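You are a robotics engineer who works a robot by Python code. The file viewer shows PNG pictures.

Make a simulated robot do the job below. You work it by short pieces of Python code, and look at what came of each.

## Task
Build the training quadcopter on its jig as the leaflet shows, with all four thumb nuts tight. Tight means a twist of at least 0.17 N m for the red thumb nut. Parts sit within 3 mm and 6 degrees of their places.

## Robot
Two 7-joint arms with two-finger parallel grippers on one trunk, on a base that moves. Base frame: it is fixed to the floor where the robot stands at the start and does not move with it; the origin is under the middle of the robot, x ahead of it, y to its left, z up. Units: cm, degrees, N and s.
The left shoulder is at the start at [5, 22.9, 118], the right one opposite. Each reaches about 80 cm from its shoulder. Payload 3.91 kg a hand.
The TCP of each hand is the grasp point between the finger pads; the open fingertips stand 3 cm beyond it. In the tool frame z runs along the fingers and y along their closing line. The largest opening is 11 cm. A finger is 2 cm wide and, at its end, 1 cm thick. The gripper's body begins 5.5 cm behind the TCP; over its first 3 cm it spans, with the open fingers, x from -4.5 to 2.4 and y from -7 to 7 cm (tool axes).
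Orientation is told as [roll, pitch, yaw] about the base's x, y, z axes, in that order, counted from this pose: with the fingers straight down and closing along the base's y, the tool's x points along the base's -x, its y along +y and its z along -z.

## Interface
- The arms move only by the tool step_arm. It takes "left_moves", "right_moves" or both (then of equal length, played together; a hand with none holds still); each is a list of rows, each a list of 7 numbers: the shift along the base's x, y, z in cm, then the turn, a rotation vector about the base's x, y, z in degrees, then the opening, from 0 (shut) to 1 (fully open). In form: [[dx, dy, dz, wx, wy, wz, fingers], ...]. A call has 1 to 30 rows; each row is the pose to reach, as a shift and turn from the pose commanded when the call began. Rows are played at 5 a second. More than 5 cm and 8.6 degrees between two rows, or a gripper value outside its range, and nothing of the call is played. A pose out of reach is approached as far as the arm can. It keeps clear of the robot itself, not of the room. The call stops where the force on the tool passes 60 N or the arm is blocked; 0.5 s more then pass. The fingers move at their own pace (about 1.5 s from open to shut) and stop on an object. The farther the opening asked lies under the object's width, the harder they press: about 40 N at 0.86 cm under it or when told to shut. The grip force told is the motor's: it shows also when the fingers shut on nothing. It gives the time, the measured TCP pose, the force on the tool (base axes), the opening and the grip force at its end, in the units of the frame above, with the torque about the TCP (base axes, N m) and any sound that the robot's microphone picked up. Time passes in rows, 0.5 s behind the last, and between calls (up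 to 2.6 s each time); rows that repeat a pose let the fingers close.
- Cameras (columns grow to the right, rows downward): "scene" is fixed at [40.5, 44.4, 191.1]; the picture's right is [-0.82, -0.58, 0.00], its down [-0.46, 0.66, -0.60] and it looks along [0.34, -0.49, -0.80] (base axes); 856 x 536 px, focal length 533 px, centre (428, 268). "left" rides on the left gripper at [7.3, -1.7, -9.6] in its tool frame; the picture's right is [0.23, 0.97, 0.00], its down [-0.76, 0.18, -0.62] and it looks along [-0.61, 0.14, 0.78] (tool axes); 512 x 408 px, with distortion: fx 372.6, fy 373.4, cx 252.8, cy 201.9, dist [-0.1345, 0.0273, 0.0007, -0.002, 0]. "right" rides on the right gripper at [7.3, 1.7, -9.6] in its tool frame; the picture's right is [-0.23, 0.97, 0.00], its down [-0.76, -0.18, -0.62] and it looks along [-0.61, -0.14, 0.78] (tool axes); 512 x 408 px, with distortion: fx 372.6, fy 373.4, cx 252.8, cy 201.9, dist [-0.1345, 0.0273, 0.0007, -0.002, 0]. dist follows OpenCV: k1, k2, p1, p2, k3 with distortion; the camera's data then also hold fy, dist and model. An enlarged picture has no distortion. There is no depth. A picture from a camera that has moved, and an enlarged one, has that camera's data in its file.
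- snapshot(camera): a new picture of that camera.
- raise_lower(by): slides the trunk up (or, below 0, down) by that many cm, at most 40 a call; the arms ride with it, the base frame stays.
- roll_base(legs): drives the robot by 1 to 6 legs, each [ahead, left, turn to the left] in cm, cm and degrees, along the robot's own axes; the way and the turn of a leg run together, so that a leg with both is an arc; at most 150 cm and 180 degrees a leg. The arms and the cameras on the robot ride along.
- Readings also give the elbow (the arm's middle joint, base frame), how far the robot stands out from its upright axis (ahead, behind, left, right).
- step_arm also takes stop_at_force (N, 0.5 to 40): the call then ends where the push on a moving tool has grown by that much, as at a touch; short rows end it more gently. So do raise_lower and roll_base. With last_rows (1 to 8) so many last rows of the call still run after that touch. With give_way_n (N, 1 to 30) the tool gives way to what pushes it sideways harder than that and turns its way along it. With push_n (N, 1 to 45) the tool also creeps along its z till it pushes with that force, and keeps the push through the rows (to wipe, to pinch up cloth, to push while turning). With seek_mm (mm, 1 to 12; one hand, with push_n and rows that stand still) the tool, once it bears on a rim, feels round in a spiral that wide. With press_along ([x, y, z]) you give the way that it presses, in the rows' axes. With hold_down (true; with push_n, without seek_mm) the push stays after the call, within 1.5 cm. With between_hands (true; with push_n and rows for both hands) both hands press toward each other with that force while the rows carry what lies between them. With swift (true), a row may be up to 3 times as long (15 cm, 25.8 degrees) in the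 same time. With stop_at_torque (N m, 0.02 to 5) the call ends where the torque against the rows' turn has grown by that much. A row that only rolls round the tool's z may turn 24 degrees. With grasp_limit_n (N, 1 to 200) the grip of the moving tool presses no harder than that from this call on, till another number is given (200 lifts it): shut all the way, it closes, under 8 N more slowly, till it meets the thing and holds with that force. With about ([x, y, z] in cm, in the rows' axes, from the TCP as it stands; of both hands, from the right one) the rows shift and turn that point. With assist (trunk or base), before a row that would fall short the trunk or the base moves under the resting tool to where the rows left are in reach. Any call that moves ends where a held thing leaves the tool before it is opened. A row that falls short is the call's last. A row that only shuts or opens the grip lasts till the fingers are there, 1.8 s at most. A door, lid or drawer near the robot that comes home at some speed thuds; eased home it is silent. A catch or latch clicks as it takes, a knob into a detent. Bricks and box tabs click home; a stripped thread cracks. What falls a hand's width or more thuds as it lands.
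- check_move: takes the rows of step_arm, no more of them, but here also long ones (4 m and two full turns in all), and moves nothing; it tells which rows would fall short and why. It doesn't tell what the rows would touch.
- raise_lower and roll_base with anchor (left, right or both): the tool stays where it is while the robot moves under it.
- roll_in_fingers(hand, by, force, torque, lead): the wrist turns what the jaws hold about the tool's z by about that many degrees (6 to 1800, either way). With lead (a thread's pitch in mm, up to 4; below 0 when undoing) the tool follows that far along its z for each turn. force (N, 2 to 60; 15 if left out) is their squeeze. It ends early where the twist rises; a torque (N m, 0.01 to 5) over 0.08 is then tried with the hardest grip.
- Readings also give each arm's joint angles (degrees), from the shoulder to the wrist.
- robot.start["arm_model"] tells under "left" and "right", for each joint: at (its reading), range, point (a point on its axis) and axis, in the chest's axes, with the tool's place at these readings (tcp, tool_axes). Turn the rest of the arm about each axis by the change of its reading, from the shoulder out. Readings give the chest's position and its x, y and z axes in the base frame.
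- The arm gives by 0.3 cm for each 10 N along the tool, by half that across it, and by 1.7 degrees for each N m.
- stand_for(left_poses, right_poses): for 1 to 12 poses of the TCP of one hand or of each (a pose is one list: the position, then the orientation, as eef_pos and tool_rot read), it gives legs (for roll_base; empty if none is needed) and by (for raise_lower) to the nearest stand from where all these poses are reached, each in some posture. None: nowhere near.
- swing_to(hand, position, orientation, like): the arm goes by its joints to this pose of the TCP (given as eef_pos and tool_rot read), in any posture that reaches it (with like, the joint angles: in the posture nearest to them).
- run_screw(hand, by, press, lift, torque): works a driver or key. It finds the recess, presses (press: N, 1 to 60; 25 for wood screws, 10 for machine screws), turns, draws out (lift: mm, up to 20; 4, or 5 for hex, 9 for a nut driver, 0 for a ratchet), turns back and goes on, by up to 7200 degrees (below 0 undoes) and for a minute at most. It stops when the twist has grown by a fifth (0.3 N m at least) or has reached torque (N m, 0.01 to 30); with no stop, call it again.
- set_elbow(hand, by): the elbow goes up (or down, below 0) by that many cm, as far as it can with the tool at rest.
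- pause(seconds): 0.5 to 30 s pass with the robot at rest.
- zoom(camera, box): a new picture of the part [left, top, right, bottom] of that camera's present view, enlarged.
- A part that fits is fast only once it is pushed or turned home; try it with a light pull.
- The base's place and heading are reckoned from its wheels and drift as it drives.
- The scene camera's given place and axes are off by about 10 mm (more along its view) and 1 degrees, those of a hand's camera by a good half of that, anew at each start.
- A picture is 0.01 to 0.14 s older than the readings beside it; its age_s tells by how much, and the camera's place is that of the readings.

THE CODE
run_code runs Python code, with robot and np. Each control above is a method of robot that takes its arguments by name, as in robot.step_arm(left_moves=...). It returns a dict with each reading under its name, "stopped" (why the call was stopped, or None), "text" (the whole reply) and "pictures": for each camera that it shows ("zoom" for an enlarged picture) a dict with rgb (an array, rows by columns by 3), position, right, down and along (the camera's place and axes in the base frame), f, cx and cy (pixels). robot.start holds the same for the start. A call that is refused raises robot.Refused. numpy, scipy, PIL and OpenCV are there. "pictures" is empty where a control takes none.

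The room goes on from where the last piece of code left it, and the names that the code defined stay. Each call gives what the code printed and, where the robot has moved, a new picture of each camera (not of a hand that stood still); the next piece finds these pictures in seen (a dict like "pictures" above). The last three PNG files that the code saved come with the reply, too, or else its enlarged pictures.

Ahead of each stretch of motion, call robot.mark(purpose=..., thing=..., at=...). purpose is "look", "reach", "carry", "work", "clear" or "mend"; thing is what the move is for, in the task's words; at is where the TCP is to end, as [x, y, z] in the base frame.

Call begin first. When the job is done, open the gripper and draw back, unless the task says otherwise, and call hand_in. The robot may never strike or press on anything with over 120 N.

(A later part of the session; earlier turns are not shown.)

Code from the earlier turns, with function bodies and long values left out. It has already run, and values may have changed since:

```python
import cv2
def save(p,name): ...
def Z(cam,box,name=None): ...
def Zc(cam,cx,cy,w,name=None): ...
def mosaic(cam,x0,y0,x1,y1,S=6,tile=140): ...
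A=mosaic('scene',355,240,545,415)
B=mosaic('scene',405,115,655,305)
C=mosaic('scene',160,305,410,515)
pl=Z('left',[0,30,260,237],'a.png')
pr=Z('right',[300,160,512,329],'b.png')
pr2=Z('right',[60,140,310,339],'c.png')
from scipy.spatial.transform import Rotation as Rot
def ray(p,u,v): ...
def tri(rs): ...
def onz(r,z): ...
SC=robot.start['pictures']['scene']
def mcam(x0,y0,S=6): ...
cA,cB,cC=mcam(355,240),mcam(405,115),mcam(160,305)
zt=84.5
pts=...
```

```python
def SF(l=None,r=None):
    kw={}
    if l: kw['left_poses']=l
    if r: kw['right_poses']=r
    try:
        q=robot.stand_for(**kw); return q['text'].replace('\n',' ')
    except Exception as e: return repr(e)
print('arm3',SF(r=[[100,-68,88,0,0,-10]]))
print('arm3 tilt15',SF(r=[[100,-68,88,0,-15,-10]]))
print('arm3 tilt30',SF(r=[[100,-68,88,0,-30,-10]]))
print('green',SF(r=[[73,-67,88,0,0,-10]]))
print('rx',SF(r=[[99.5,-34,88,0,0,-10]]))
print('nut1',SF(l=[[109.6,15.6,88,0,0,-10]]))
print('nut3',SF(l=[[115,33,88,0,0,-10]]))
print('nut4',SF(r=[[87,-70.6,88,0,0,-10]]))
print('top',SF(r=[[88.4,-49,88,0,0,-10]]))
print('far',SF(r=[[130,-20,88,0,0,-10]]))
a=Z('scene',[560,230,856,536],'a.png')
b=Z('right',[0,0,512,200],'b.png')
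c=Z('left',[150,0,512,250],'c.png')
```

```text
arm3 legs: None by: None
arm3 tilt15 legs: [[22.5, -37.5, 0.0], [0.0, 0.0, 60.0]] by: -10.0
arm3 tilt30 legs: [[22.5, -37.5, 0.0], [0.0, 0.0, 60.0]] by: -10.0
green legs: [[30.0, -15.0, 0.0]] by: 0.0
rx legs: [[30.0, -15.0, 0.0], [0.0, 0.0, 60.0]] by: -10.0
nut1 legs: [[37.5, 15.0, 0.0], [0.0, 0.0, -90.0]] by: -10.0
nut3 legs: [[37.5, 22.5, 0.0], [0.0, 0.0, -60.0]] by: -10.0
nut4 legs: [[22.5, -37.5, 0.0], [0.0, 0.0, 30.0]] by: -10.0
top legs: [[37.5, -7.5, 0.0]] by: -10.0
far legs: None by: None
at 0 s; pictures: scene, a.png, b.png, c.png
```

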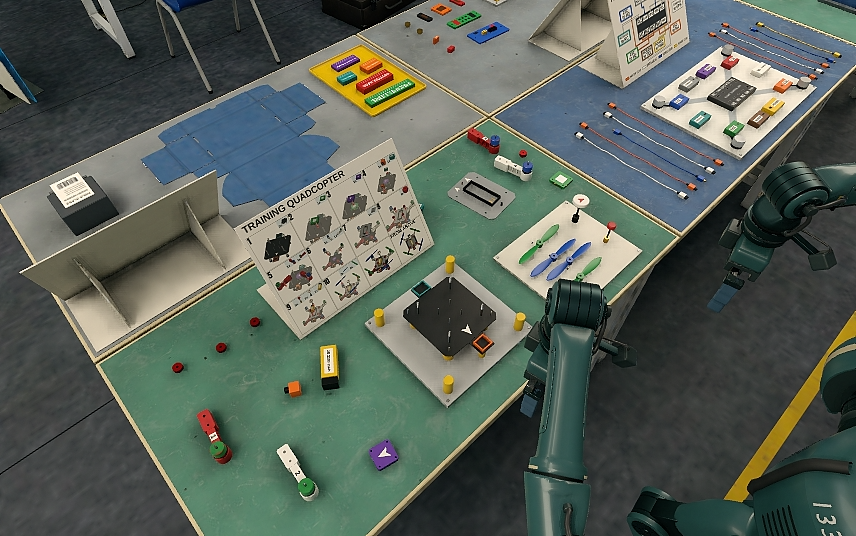

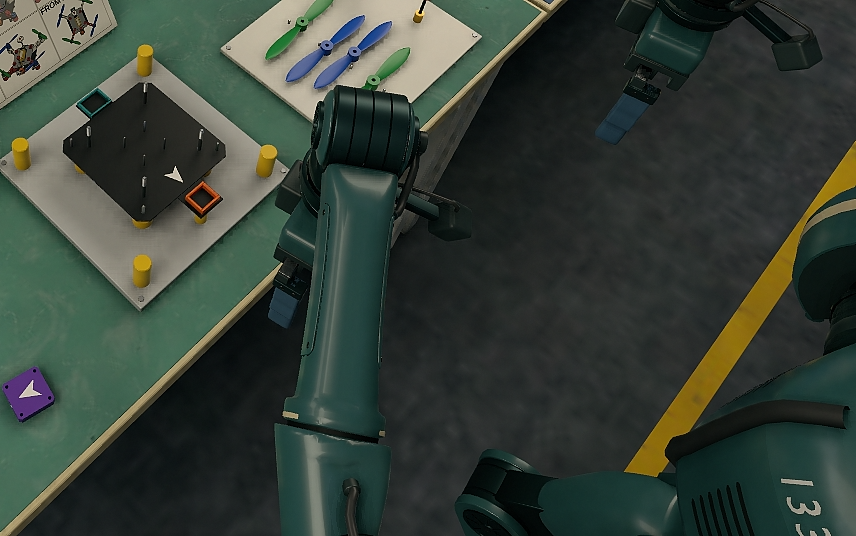

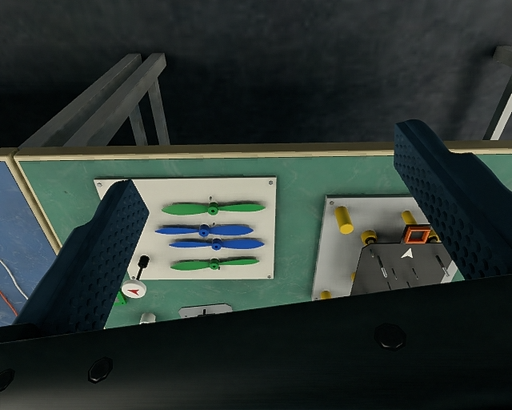

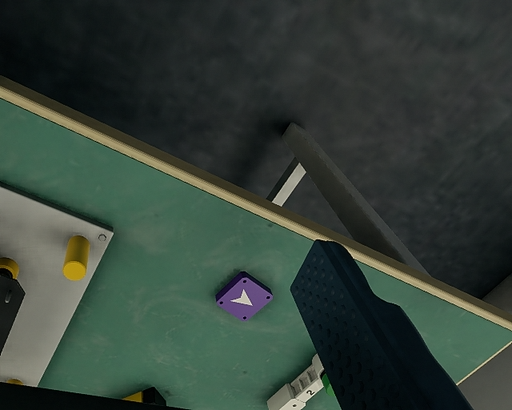

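```python
import time
th0=np.radians(-11.5); U0=np.array([np.cos(th0),np.sin(th0)]); V0=np.array([-np.sin(th0),np.cos(th0)]); C0=np.array([72.53,-9.38])
def uv(p): d=np.array(p[:2])-C0; return np.array([d@U0,d@V0])
def xy(u,v): return C0+u*U0+v*V0
res=[];t0=time.time()
for v in (-55,-40,-25,-10,5,20,35,50):
  for u in (22,28,33,37):
    for h in ('left_poses','right_poses'):
        p=xy(u,v)
        q=robot.stand_for(**{h:[[p[0],p[1],88,0,0,-11]]})
        if q['legs']:
            lg=np.array(q['legs']); s=uv(lg[0][:2]); res.append((h[0],u,v,round(-21.5-s[0],1),round(s[1],1),lg[:,2].sum(),q['by']))
    if time.time()-t0>100: break
for r in sorted(res,key=lambda r:r[3]): print(r)
print(time.time()-t0)
```

```text
('r', 37, 35, np.float64(-20.3), np.float64(93.5), np.float64(0.0), 0.0)
('r', 33, 50, np.float64(-20.3), np.float64(93.5), np.float64(0.0), 0.0)
('l', 37, 50, np.float64(-20.3), np.float64(93.5), np.float64(-90.0), 0.0)
('r', 37, 50, np.float64(-20.3), np.float64(93.5), np.float64(0.0), 0.0)
('l', 22, 35, np.float64(10.3), np.float64(18.4), np.float64(-15.0), -10.0)
('l', 22, 50, np.float64(10.3), np.float64(18.4), np.float64(-15.0), -10.0)
('l', 22, 5, np.float64(11.7), np.float64(-12.5), np.float64(-15.0), -10.0)
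('r', 22, -40, np.float64(13.2), np.float64(-5.1), np.float64(0.0), -10.0)
('r', 22, -25, np.float64(13.2), np.float64(-5.1), np.float64(0.0), -10.0)
('r', 22, 20, np.float64(13.3), np.float64(33.1), np.float64(0.0), -10.0)
('r', 22, -10, np.float64(14.7), np.float64(2.2), np.float64(0.0), -10.0)
('l', 22, 20, np.float64(14.7), np.float64(2.2), np.float64(-30.0), -10.0)
('l', 28, 20, np.float64(14.7), np.float64(2.2), np.float64(-30.0), -10.0)
('l', 22, -10, np.float64(16.1), np.float64(-28.7), np.float64(-30.0), -10.0)
('r', 22, 5, np.float64(16.2), np.float64(9.6), np.float64(15.0), -10.0)
('r', 22, -55, np.float64(17.6), np.float64(-21.3), np.float64(15.0), -10.0)
('r', 28, 5, np.float64(17.7), np.float64(16.9), np.float64(30.0), -10.0)
('l', 33, 5, np.float64(17.7), np.float64(16.9), np.float64(-90.0), -10.0)
('r', 33, 5, np.float64(17.7), np.float64(16.9), np.float64(60.0), -10.0)
('l', 37, 5, np.float64(17.7), np.float64(16.9), np.float64(-90.0), -10.0)
('r', 37, 5, np.float64(17.7), np.float64(16.9), np.float64(60.0), -10.0)
('l', 33, 20, np.float64(17.7), np.float64(16.9), np.float64(-90.0), -10.0)
('r', 33, 20, np.float64(17.7), np.float64(16.9), np.float64(60.0), -10.0)
('l', 37, 20, np.float64(17.7), np.float64(16.9), np.float64(-90.0), -10.0)
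('r', 37, 20, np.float64(17.7), np.float64(16.9), np.float64(60.0), -10.0)
('r', 28, -40, np.float64(19.1), np.float64(-14.0), np.float64(30.0), -10.0)
('r', 33, -40, np.float64(19.1), np.float64(-14.0), np.float64(30.0), -10.0)
('l', 28, -25, np.float64(19.1), np.float64(-14.0), np.float64(-90.0), 0.0)
('r', 28, -25, np.float64(19.1), np.float64(-14.0), np.float64(30.0), -10.0)
('l', 33, -25, np.float64(19.1), np.float64(-14.0), np.float64(-90.0), -10.0)
('r', 33, -25, np.float64(19.1), np.float64(-14.0), np.float64(60.0), -10.0)
('l', 37, -25, np.float64(19.1), np.float64(-14.0), np.float64(-90.0), -10.0)
('r', 37, -25, np.float64(19.1), np.float64(-14.0), np.float64(60.0), -10.0)
('l', 28, -10, np.float64(19.1), np.float64(-14.0), np.float64(-60.0), -10.0)
('l', 33, -10, np.float64(19.1), np.float64(-14.0), np.float64(-90.0), -10.0)
('r', 33, -10, np.float64(19.1), np.float64(-14.0), np.float64(60.0), -10.0)
('l', 37, -10, np.float64(19.1), np.float64(-14.0), np.float64(-90.0), -10.0)
('r', 37, -10, np.float64(19.1), np.float64(-14.0), np.float64(60.0), -10.0)
('l', 28, 5, np.float64(19.1), np.float64(-14.0), np.float64(-60.0), -10.0)
('r', 28, 20, np.float64(19.2), np.float64(24.3), np.float64(60.0), 0.0)
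('l', 28, 35, np.float64(19.2), np.float64(24.3), np.float64(-60.0), -10.0)
('r', 28, 35, np.float64(19.2), np.float64(24.3), np.float64(60.0), 0.0)
('l', 33, 35, np.float64(19.2), np.float64(24.3), np.float64(-60.0), -10.0)
('r', 33, 35, np.float64(19.2), np.float64(24.3), np.float64(60.0), -10.0)
('l', 37, 35, np.float64(19.2), np.float64(24.3), np.float64(-60.0), -10.0)
('l', 28, 50, np.float64(19.2), np.float64(24.3), np.float64(-60.0), -10.0)
('l', 33, 50, np.float64(19.2), np.float64(24.3), np.float64(-60.0), -10.0)
('r', 28, -10, np.float64(20.6), np.float64(-6.6), np.float64(60.0), 0.0)
('r', 22, 35, np.float64(20.7), np.float64(31.6), np.float64(30.0), -10.0)
('r', 22, 50, np.float64(20.7), np.float64(31.6), np.float64(60.0), 0.0)
('l', 22, -55, np.float64(21.9), np.float64(-37.5), np.float64(-90.0), 0.0)
('l', 28, -55, np.float64(21.9), np.float64(-37.5), np.float64(-90.0), -10.0)
('r', 28, -55, np.float64(21.9), np.float64(-37.5), np.float64(60.0), -10.0)
('l', 33, -55, np.float64(21.9), np.float64(-37.5), np.float64(-90.0), -10.0)
('r', 33, -55, np.float64(21.9), np.float64(-37.5), np.float64(60.0), -10.0)
('l', 22, -40, np.float64(21.9), np.float64(-37.5), np.float64(-60.0), 0.0)
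('l', 28, -40, np.float64(21.9), np.float64(-37.5), np.float64(-90.0), 0.0)
('l', 33, -40, np.float64(21.9), np.float64(-37.5), np.float64(-90.0), -10.0)
('l', 37, -40, np.float64(21.9), np.float64(-37.5), np.float64(-90.0), -10.0)
('r', 37, -40, np.float64(21.9), np.float64(-37.5), np.float64(60.0), -10.0)
('r', 28, 50, np.float64(22.2), np.float64(39.0), np.float64(60.0), -10.0)
('l', 22, -25, np.float64(23.4), np.float64(-30.2), np.float64(-60.0), 0.0)
46.30410623550415
at 0 s; pictures: scene
```

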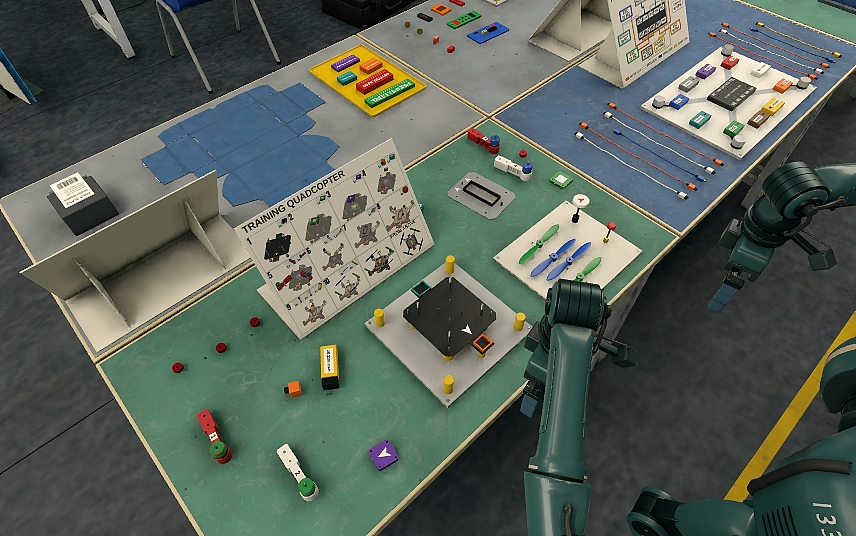

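```python
AM=robot.start['arm_model']
def Rv(a,deg): return Rot.from_rotvec(np.array(a)/np.linalg.norm(a)*np.radians(deg)).as_matrix()
def rod(a,t):
    K=np.array([[0,-a[2],a[1]],[a[2],0,-a[0]],[-a[1],a[0],0]]); return np.eye(3)+np.sin(t)*K+(1-np.cos(t))*K@K
AX={h:np.array(AM[h]['axis'])/np.linalg.norm(AM[h]['axis'],axis=1)[:,None] for h in AM}
def fk(h,q,full=False):
    m=AM[h];R=np.eye(3);t=np.zeros(3);P=[];Ax=[]
    for i in range(7):
        p=np.array(m['point'][i]);P.append(R@p+t);Ax.append(R@AX[h][i])
        Ri=rod(AX[h][i],np.radians(q[i]-m['at'][i])); t=t+R@(p-Ri@p); R=R@Ri
    out=(R@np.array(m['tcp'])+t,R@np.array(m['tool_axes']).T)
    return out+(np.array(P),np.array(Ax)) if full else out
for h in AM:
  for e in (2,10,20,30,144):
    q=list(AM[h]['at']);q[3]=e;_,_,P,_=fk(h,q,True);print(h,e,round(np.linalg.norm(P[5]-P[1]),1),end='; ')
print()
R0=np.diag([-1.,1,-1])
def rpy2R(r): return Rot.from_euler('xyz',r,degrees=True).as_matrix()@R0
def R2rpy(R): return Rot.from_matrix(R@R0.T).as_euler('xyz',degrees=True)
def P_(c,u,v,h): return uv(onz(ray(c,u,v),zt+h))
def ang(d): return round(float(np.degrees(np.arctan2(d[1],d[0]))),1)
g=[P_(cB,*p,.8) for p in [(928,348),(990,382),(947,421),(885,385)]];print('green',np.mean(g,0),[(ang(g[i]-g[i-1]),round(np.linalg.norm(g[i]-g[i-1]),2)) for i in range(4)])
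g=[P_(cC,*p,1) for p in [(1362,820),(1414,913),(1317,970),(1267,875)]];print('fc',np.mean(g,0),[(ang(g[i]-g[i-1]),round(np.linalg.norm(g[i]-g[i-1]),2)) for i in range(4)],'arrow',ang(P_(cC,1309,912,1)-P_(cC,1356,884,1)))
g=[P_(cC,*p,2.5) for p in [(770,467),(830,456),(837,516),(776,528)]];print('cam',np.mean(g,0),[(ang(g[i]-g[i-1]),round(np.linalg.norm(g[i]-g[i-1]),2)) for i in range(4)])
g=[P_(cC,*p,2.5) for p in [(963,250),(1055,239),(1065,468),(971,480)]];print('bat',np.mean(g,0),[(ang(g[i]-g[i-1]),round(np.linalg.norm(g[i]-g[i-1]),2)) for i in range(4)])
for n,c,a,b in [('1',cC,(264,666),(289,719)),('2',cC,(747,881),(782,936)),('3',cB,(406,96),(439,116)),('4',cB,(570,264),(611,282))]:
    a=P_(c,*a,2.5);b=P_(c,*b,2.5);print('arm',n,a,b,ang(b-a),np.linalg.norm(b-a))
g=[P_(cB,*p,.3) for p in [(434,375),(606,466),(485,587),(310,490)]];print('top',np.mean(g,0),[(ang(g[i]-g[i-1]),round(np.linalg.norm(g[i]-g[i-1]),2)) for i in range(4)])
for n,ps in [('studbase',[(570,294),(758,453),(566,613),(378,443)]),('pinbase',[(569,391),(636,449),(568,505),(500,446)])]:
    g=[P_(cA,*p,5.5) for p in ps];print(n,np.mean(g,0),[(ang(g[i]-g[i-1]),round(np.linalg.norm(g[i]-g[i-1]),2)) for i in range(4)])
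g=[P_(cA,*p,5) for p in [(572,114),(994,460),(561,840),(143,436)]];print('posts',np.mean(g,0),[(ang(g[i]-g[i-1]),round(np.linalg.norm(g[i]-g[i-1]),2)) for i in range(4)])
print('gps arrow',P_(cB,1056,512,8),ang(P_(cB,1025,509,8)-P_(cB,1065,516,8)))
```

```text
left 2 61.1; left 10 61.1; left 20 60.8; left 30 60.0; left 144 22.7; right 2 61.1; right 10 61.1; right 20 60.8; right 30 60.0; right 144 22.7; 
green [ 12.2  -56.61] [(-87.0, np.float64(3.46)), (-175.0, np.float64(3.46)), (93.7, np.float64(3.54)), (3.6, np.float64(3.5))]
fc [-11.96  29.92] [(-102.5, np.float64(3.53)), (167.8, np.float64(3.55)), (77.3, np.float64(3.55)), (-12.6, np.float64(3.53))] arrow 78.0
cam [10.97 34.73] [(-29.4, np.float64(2.33)), (-121.8, np.float64(2.08)), (150.9, np.float64(2.31)), (58.9, np.float64(2.09))]
bat [10.1  26.29] [(-34.7, np.float64(9.11)), (-125.5, np.float64(3.35)), (144.8, np.float64(9.1)), (54.6, np.float64(3.26))]
arm 1 [18.2  51.54] [15.99 51.85] 172.0 2.231539091452211
arm 2 [ 1.06 43.81] [-1.17 43.98] 175.4 2.2346033066803273
arm 3 [ 42.45 -51.89] [ 40.25 -51.98] -177.7 2.1958381175833486
arm 4 [ 28.48 -48.65] [ 26.3  -49.13] -167.6 2.2379552948618358
top [ 23.74 -36.1 ] [(-82.4, np.float64(9.72)), (-171.5, np.float64(9.71)), (97.8, np.float64(9.71)), (8.5, np.float64(9.74))]
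studbase [-0.03  0.03] [(-90.7, np.float64(9.87)), (-179.7, np.float64(9.82)), (89.3, np.float64(9.86)), (0.4, np.float64(9.83))]
pinbase [-0.02  0.01] [(-90.6, np.float64(3.55)), (-179.8, np.float64(3.51)), (89.6, np.float64(3.51)), (0.9, np.float64(3.52))]
posts [ 0.19 -0.17] [(-90.5, np.float64(22.3)), (179.9, np.float64(22.23)), (89.5, np.float64(22.35)), (-0.2, np.float64(22.23))]
gps arrow [  0.21 -47.11] 32.6
at 0 s; pictures: none, as the robot has not moved
```

```python
print('right legs',uv(onz(ray(b,134,57),0)),uv(onz(ray(b,158,57),0)),uv(onz(ray(b,500,50),0)))
print('left leg',uv(onz(ray(c,291,128),0)))
for z in (104,106,108,110): print(z,uv(onz(ray(SC,234.3,228.2),z)),uv(onz(ray(SC,391.4,138.1),z)))
print(uv([98.14,12.64]),uv([89.28,-27.55]))
def ik(h,p,R,q0,iters=60,w=None):
    q=np.array(q0,float);rg=np.array(AM[h]['range'])
    for it in range(iters):
        t,Rt,P,Ax=fk(h,q,True)
        e=np.r_[p-t,Rot.from_matrix(R@Rt.T).as_rotvec()*20]
        if np.linalg.norm(e)<1e-3: break
        J=np.vstack([np.cross(Ax,t-P).T,Ax.T*20])
        act=np.ones(7,bool)
        for k in range(3):
            Ja=J*act; dq=np.degrees(Ja.T@np.linalg.solve(Ja@Ja.T+0.5*np.eye(6),e))
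            bad=((q>=rg[:,1]-2)&(dq>0))|((q<=rg[:,0]+2)&(dq<0))
            if not bad.any(): break
            act&=~bad
        dq*=min(1,15/max(1e-9,np.abs(dq).max())); q=np.clip(q+dq,rg[:,0]+2,rg[:,1]-2)
    return q,np.linalg.norm(e)
def path_ik(h,poses,q0,base=(37.5,0,118,0),n=12,verbose=True):
    Rb=Rv([0,0,1],base[3]);q=np.array(q0,float);prev=None
    for nm,ps in poses:
        ps=np.array(ps,float); worst=0
        for s in (np.linspace(0,1,n+1)[1:] if prev is not None else [1]):
            a=ps if prev is None else prev+(ps-prev)*s
            q,e=ik(h,Rb.T@(a[:3]-base[:3]),Rb.T@rpy2R(a[3:]),q);worst=max(worst,e)
        prev=ps
        if verbose: print(nm,np.round(q),'err %.2f worst %.2f'%(e,worst),'elbow',Rb@fk(h,q,True)[2][3]+base[:3])
    return q
def TP(u,v,z,psi): p=xy(u,v); return [p[0],p[1],z,0,0,psi-11.5]
path_ik('right',[('s',[68.4,-27.9,119,0,0,0]),('green',TP(12.2,-56.6,88,-86)),('up',TP(12.2,-56.6,104,-86)),('jig',TP(0,0,104,-90)),('jig',TP(0,0,93,-90)),('rx',TP(31.5,-20,100,-270)),('rx',TP(31.5,-20,88,-270)),('rxp',TP(9,0,95,-270))],AM['right']['at'])
path_ik('left',[('s',[85.4,3.4,114.8,0,0,0]),('fc',TP(-12,30,100,78)),('fc',TP(-12,30,88,78)),('jig',TP(0,0,100,180)),('cam',TP(11,34.7,88,59)),('camp',TP(-9,0,93,180)),('a1',TP(17,51.7,88,172)),('a1',TP(17,51.7,100,172)),('a1p',TP(-5.7,5.7,94,135)),('a2',TP(0,44,88,175))],AM['left']['at'])
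```

```text
Traceback (most recent call last):
  File "code11", line 2, in <module>
    print('right legs',uv(onz(ray(b,134,57),0)),uv(onz(ray(b,158,57),0)),uv(onz(ray(b,500,50),0)))
                              ~~~^^^^^^^^^^
  File "code6", line 9, in ray
    else: x,y=(u-p['cx'])/p['f'],(v-p['cy'])/p['f']
                 ~^^^^^^
IndexError: only integers, slices (`:`), ellipsis (`...`), numpy.newaxis (`None`) and integer or boolean arrays are valid indices
at 0 s; pictures: none, as the robot has not moved
```

```python
zb=Z('right',[0,0,512,200]);zc=Z('left',[150,0,512,250])
print('right legs',uv(onz(ray(zb,134,57),0)),uv(onz(ray(zb,158,57),0)),uv(onz(ray(zb,500,50),0)))
print('left leg',uv(onz(ray(zc,291,128),0)))
for z in (104,106,108,110): print(z,uv(onz(ray(SC,234.3,228.2),z)),uv(onz(ray(SC,391.4,138.1),z)))
print(uv([98.14,12.64]),uv([89.28,-27.55]))
def ik(h,p,R,q0,iters=60,w=None):
    q=np.array(q0,float);rg=np.array(AM[h]['range'])
    for it in range(iters):
        t,Rt,P,Ax=fk(h,q,True)
        e=np.r_[p-t,Rot.from_matrix(R@Rt.T).as_rotvec()*20]
        if np.linalg.norm(e)<1e-3: break
        J=np.vstack([np.cross(Ax,t-P).T,Ax.T*20])
        act=np.ones(7,bool)
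        for k in range(3):
            Ja=J*act; dq=np.degrees(Ja.T@np.linalg.solve(Ja@Ja.T+0.5*np.eye(6),e))
            bad=((q>=rg[:,1]-2)&(dq>0))|((q<=rg[:,0]+2)&(dq<0))
            if not bad.any(): break
            act&=~bad
        dq*=min(1,15/max(1e-9,np.abs(dq).max())); q=np.clip(q+dq,rg[:,0]+2,rg[:,1]-2)
    return q,np.linalg.norm(e)
def path_ik(h,poses,q0,base=(37.5,0,118,0),n=12,verbose=True):
    Rb=Rv([0,0,1],base[3]);q=np.array(q0,float);prev=None
    for nm,ps in poses:
        ps=np.array(ps,float); worst=0
        for s in (np.linspace(0,1,n+1)[1:] if prev is not None else [1]):
            a=ps if prev is None else prev+(ps-prev)*s
            q,e=ik(h,Rb.T@(a[:3]-base[:3]),Rb.T@rpy2R(a[3:]),q);worst=max(worst,e)
        prev=ps
        if verbose: print(nm,np.round(q),'err %.2f worst %.2f'%(e,worst),'elbow',Rb@fk(h,q,True)[2][3]+base[:3])
    return q
def TP(u,v,z,psi): p=xy(u,v); return [p[0],p[1],z,0,0,psi-11.5]
path_ik('right',[('s',[68.4,-27.9,119,0,0,0]),('green',TP(12.2,-56.6,88,-86)),('up',TP(12.2,-56.6,104,-86)),('jig',TP(0,0,104,-90)),('jig',TP(0,0,93,-90)),('rx',TP(31.5,-20,100,-270)),('rx',TP(31.5,-20,88,-270)),('rxp',TP(9,0,95,-270))],AM['right']['at'])
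path_ik('left',[('s',[85.4,3.4,114.8,0,0,0]),('fc',TP(-12,30,100,78)),('fc',TP(-12,30,88,78)),('jig',TP(0,0,100,180)),('cam',TP(11,34.7,88,59)),('camp',TP(-9,0,93,180)),('a1',TP(17,51.7,88,172)),('a1',TP(17,51.7,100,172)),('a1p',TP(-5.7,5.7,94,135)),('a2',TP(0,44,88,175))],AM['left']['at'])
```

```text
right legs [-14.29 -68.74] [-14.04 -60.1 ] [-12.83  62.27]
left leg [-12.11  57.96]
104 [41.5  24.87] [ 40.62 -19.18]
106 [39.58 25.36] [ 38.72 -17.68]
108 [37.66 25.85] [ 36.82 -16.17]
110 [35.74 26.34] [ 34.92 -14.67]
[20.71 26.68] [ 20.04 -14.47]
s [  -3.  127.   30.  122.  -46.   89. -137.] err 0.00 worst 0.00 elbow [ 45.37 -47.2  137.15]
green [  25.   78.  -29.   59.  -98.   81. -107.] err 0.00 worst 0.00 elbow [ 47.2  -53.01 111.94]
up [  44.   81.  -23.   63. -106.  106. -107.] err 0.00 worst 0.00 elbow [ 47.62 -53.43 115.38]
jig [ 75.  30. -63. 121. -92. 113.   9.] err 0.00 worst 0.00 elbow [ 69.42 -36.99 111.5 ]
jig [  63.   33.  -73.  121. -109.  102.    4.] err 0.00 worst 0.00 elbow [ 66.79 -38.35 106.3 ]
rx [  78.   30.  -54.   43. -120.  102.  108.] err 0.00 worst 0.00 elbow [ 69.87 -36.92 113.58]
rx [  69.   27.  -55.   36. -121.   89.  105.] err 0.00 worst 0.00 elbow [ 69.39 -35.45 108.78]
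rxp [  56.   26.  -55.  104. -117.  113.  164.] err 0.00 worst 0.00 elbow [ 66.86 -35.17 103.11]
s [ 101.   14.  -76.   79.  -83.  108. -113.] err 0.00 worst 0.00 elbow [ 72.38  28.73 124.16]
fc [ 84.  67. -81. 141. -89.  94. -40.] err 0.00 worst 0.00 elbow [ 56.5   50.6  116.87]
fc [  69.   65.  -93.  136. -113.   81.  -40.] err 0.00 worst 0.00 elbow [ 56.41  50.12 112.46]
jig [  78.   -2.  -77.   95. -101.  104.   83.] err 0.00 worst 0.00 elbow [ 72.86  19.9  112.15]
cam [  75.   39.  -86.   81. -101.   82.  -90.] err 0.00 worst 0.00 elbow [ 66.92  40.92 111.38]
camp [  64.   -0.  -83.  112. -112.  106.   96.] err 0.00 worst 0.00 elbow [ 70.46  20.78 104.64]
a1 [  75.   29.  -74.   30. -104.   83.  -19.] err 0.00 worst 0.00 elbow [ 69.76  36.14 111.2 ]
a1 [  85.   33.  -73.   38. -104.   96.  -15.] err 0.00 worst 0.00 elbow [ 69.53  38.13 116.44]
a1p [  71.   11.  -83.  114. -106.  101.   44.] err 0.00 worst 0.00 elbow [ 71.67  26.79 108.06]
a2 [  63.   64.  -76.  101. -103.   82.   20.] err 0.00 worst 0.00 elbow [ 56.35  49.93 111.48]
at 0 s; pictures: 114_zoom.png, 115_zoom.png
```

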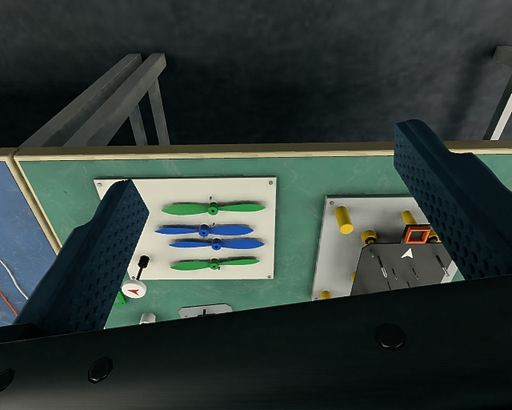

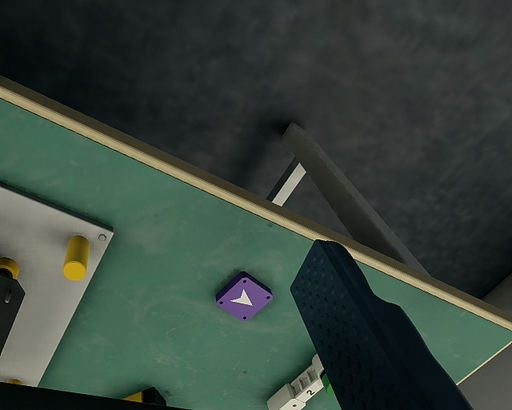

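```python
robot.mark(purpose='reach',thing='green board',at=[73,-67,88])
last=robot.roll_base(legs=[[37,0,0]])
print(last['text'])
```

```text
t: 2.5
left_eef_pos: [84.78, 3.65, 114.83]
left_tool_rot: [0.1, 0.0, 0.1]
left_wrist_force: [0.3, -0.4, 0.8]
left_moment: [-0.02, -0.01, -0.02]
left_width: 11.0
left_finger_force: 0.1
left_joint angles: [100.7, 14.3, -76.0, 78.6, -82.7, 108.2, -113.2]
left_elbow: [71.72, 28.96, 124.33]
right_eef_pos: [67.9, -27.6, 119.15]
right_tool_rot: [-0.1, 0.0, 0.0]
right_wrist_force: [-0.4, 0.1, 0.7]
right_moment: [-0.01, 0.01, 0.0]
right_width: 11.02
right_finger_force: 0.1
right_joint angles: [-3.5, 126.7, 30.1, 121.9, -46.3, 88.9, -137.3]
right_elbow: [44.65, -47.29, 137.12]
trunk travel left (down, up): [-40.0, 10.3]
robot x, y, heading: [36.7, 0.18, -0.0]
stands out: [52.4, 29.5, 35.4, 54.6]
chest position: [36.66, 0.13, 118.01]
chest axes: [[1.0, 0.0022, 0.0005], [-0.0022, 1.0, 0.0], [-0.0005, 0.0, 1.0]]
at 2 s; pictures: scene, right, left
```

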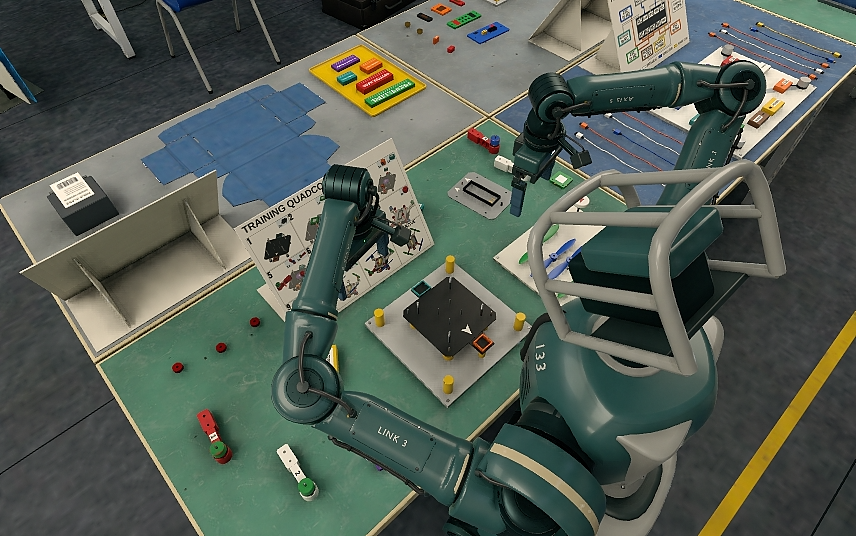

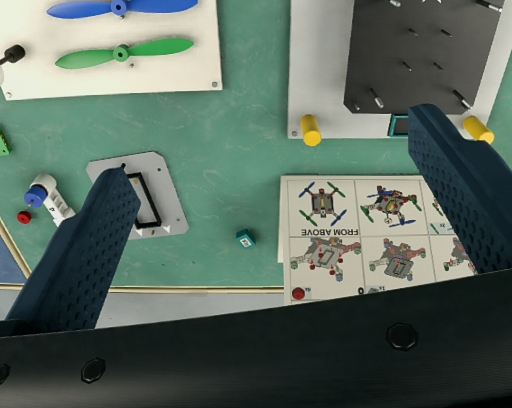

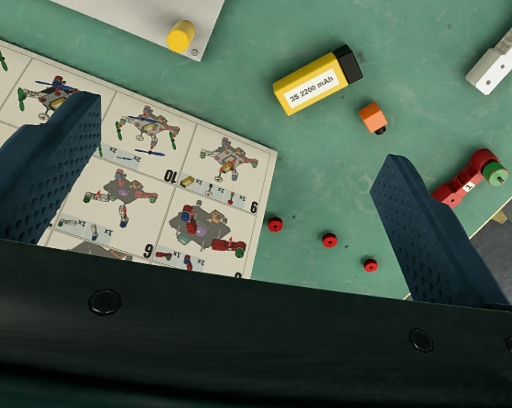

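```python
F0={'scene':533.4,'left':372.6,'right':372.6}
def hmos(cam,box,S=4):
    # undistorted mosaic of raw-pixel box at scale S
    W,H=(856,536) if cam=='scene' else (512,408)
    tw=min(W/S*(0.92 if cam!='scene' else 1),W); th=tw*H/W
    x0,y0,x1,y1=box; x0=max(x0,0);y0=max(y0,0);x1=min(x1,W);y1=min(y1,H)
    nx=max(1,int(np.ceil((x1-x0-8)/(tw-8))));ny=max(1,int(np.ceil((y1-y0-8)/(th-8))))
    xs=np.linspace(x0,x1-tw,nx) if nx>1 else [np.clip((x0+x1-tw)/2,0,W-tw)]
    ys=np.linspace(y0,y1-th,ny) if ny>1 else [np.clip((y0+y1-th)/2,0,H-th)]
    T=[Z(cam,[float(x),float(y),float(x+tw),float(y+th)]) for y in ys for x in xs]
    f=F0[cam]*S
    lo=np.min([[-p['cx']/p['f'],-p['cy']/p['f']] for p in T],0);hi=np.max([[(p['rgb'].shape[1]-p['cx'])/p['f'],(p['rgb'].shape[0]-p['cy'])/p['f']] for p in T],0)
    w,h=np.ceil((hi-lo)*f).astype(int);cx,cy=-lo*f
    acc=np.zeros((h,w,3),np.float32);ws=np.zeros((h,w),np.float32)
    for p in T:
        s=f/p['f'];hh,ww=p['rgb'].shape[:2]
        M=np.array([[s,0,(0.5-p['cx'])*s+cx-0.5],[0,s,(0.5-p['cy'])*s+cy-0.5]])
        wt=np.minimum.outer(np.minimum(np.arange(hh),np.arange(hh)[::-1]),np.minimum(np.arange(ww),np.arange(ww)[::-1])).clip(0,25).astype(np.float32)+1e-3
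        im=cv2.warpAffine(p['rgb'].astype(np.float32),M,(w,h),flags=cv2.INTER_CUBIC,borderMode=cv2.BORDER_REPLICATE);m=cv2.warpAffine(wt,M,(w,h))
        acc+=im*m[...,None];ws+=m
    out={k:np.mean([p[k] for p in T],0) for k in('position','right','down','along')}
    out.update(rgb=np.clip(acc/np.maximum(ws,1e-6)[...,None],0,255).astype(np.uint8),f=f,cx=cx-0.5,cy=cy-0.5,cam=cam)
    out['spread']=np.std([p['position'] for p in T],0)
    return out
t0=time.time()
V={}
V['R1']=hmos('right',[0,0,512,310],4);save(V['R1'],'a.png')
V['L1']=hmos('left',[60,0,512,310],4);save(V['L1'],'b.png')
print(time.time()-t0)
for k in V: print(k,V[k]['rgb'].shape,{a:b for a,b in V[k].items() if a!='rgb'})
print(seen['right']['position'],seen['left']['position'],last['left_eef_pos'],last['left_joint angles'])
```

```text
60.49944019317627
R1 (1395, 2288, 3) {'position': array([ 60.56, -25.91, 128.61]), 'right': array([0.22, 0.97, 0.  ]), 'down': array([ 0.76, -0.18,  0.62]), 'along': array([ 0.61, -0.14, -0.78]), 'f': 1490.4, 'cx': np.float64(1118.6228402366867), 'cy': np.float64(908.8464814532133), 'cam': 'right', 'spread': array([0., 0., 0.])}
L1 (1395, 2007, 3) {'position': array([ 77.43,   2.02, 124.38]), 'right': array([-0.23,  0.97, -0.  ]), 'down': array([0.76, 0.18, 0.62]), 'along': array([ 0.61,  0.14, -0.78]), 'f': 1490.4, 'cx': np.float64(838.2069978708304), 'cy': np.float64(908.8464814532133), 'cam': 'left', 'spread': array([0., 0., 0.])}
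[ 60.56 -25.91 128.61] [ 77.43   2.02 124.38] [84.78, 3.65, 114.83] [100.7, 14.3, -76.0, 78.6, -82.7, 108.2, -113.2]
at 2 s; pictures: none, as the robot has not moved
```

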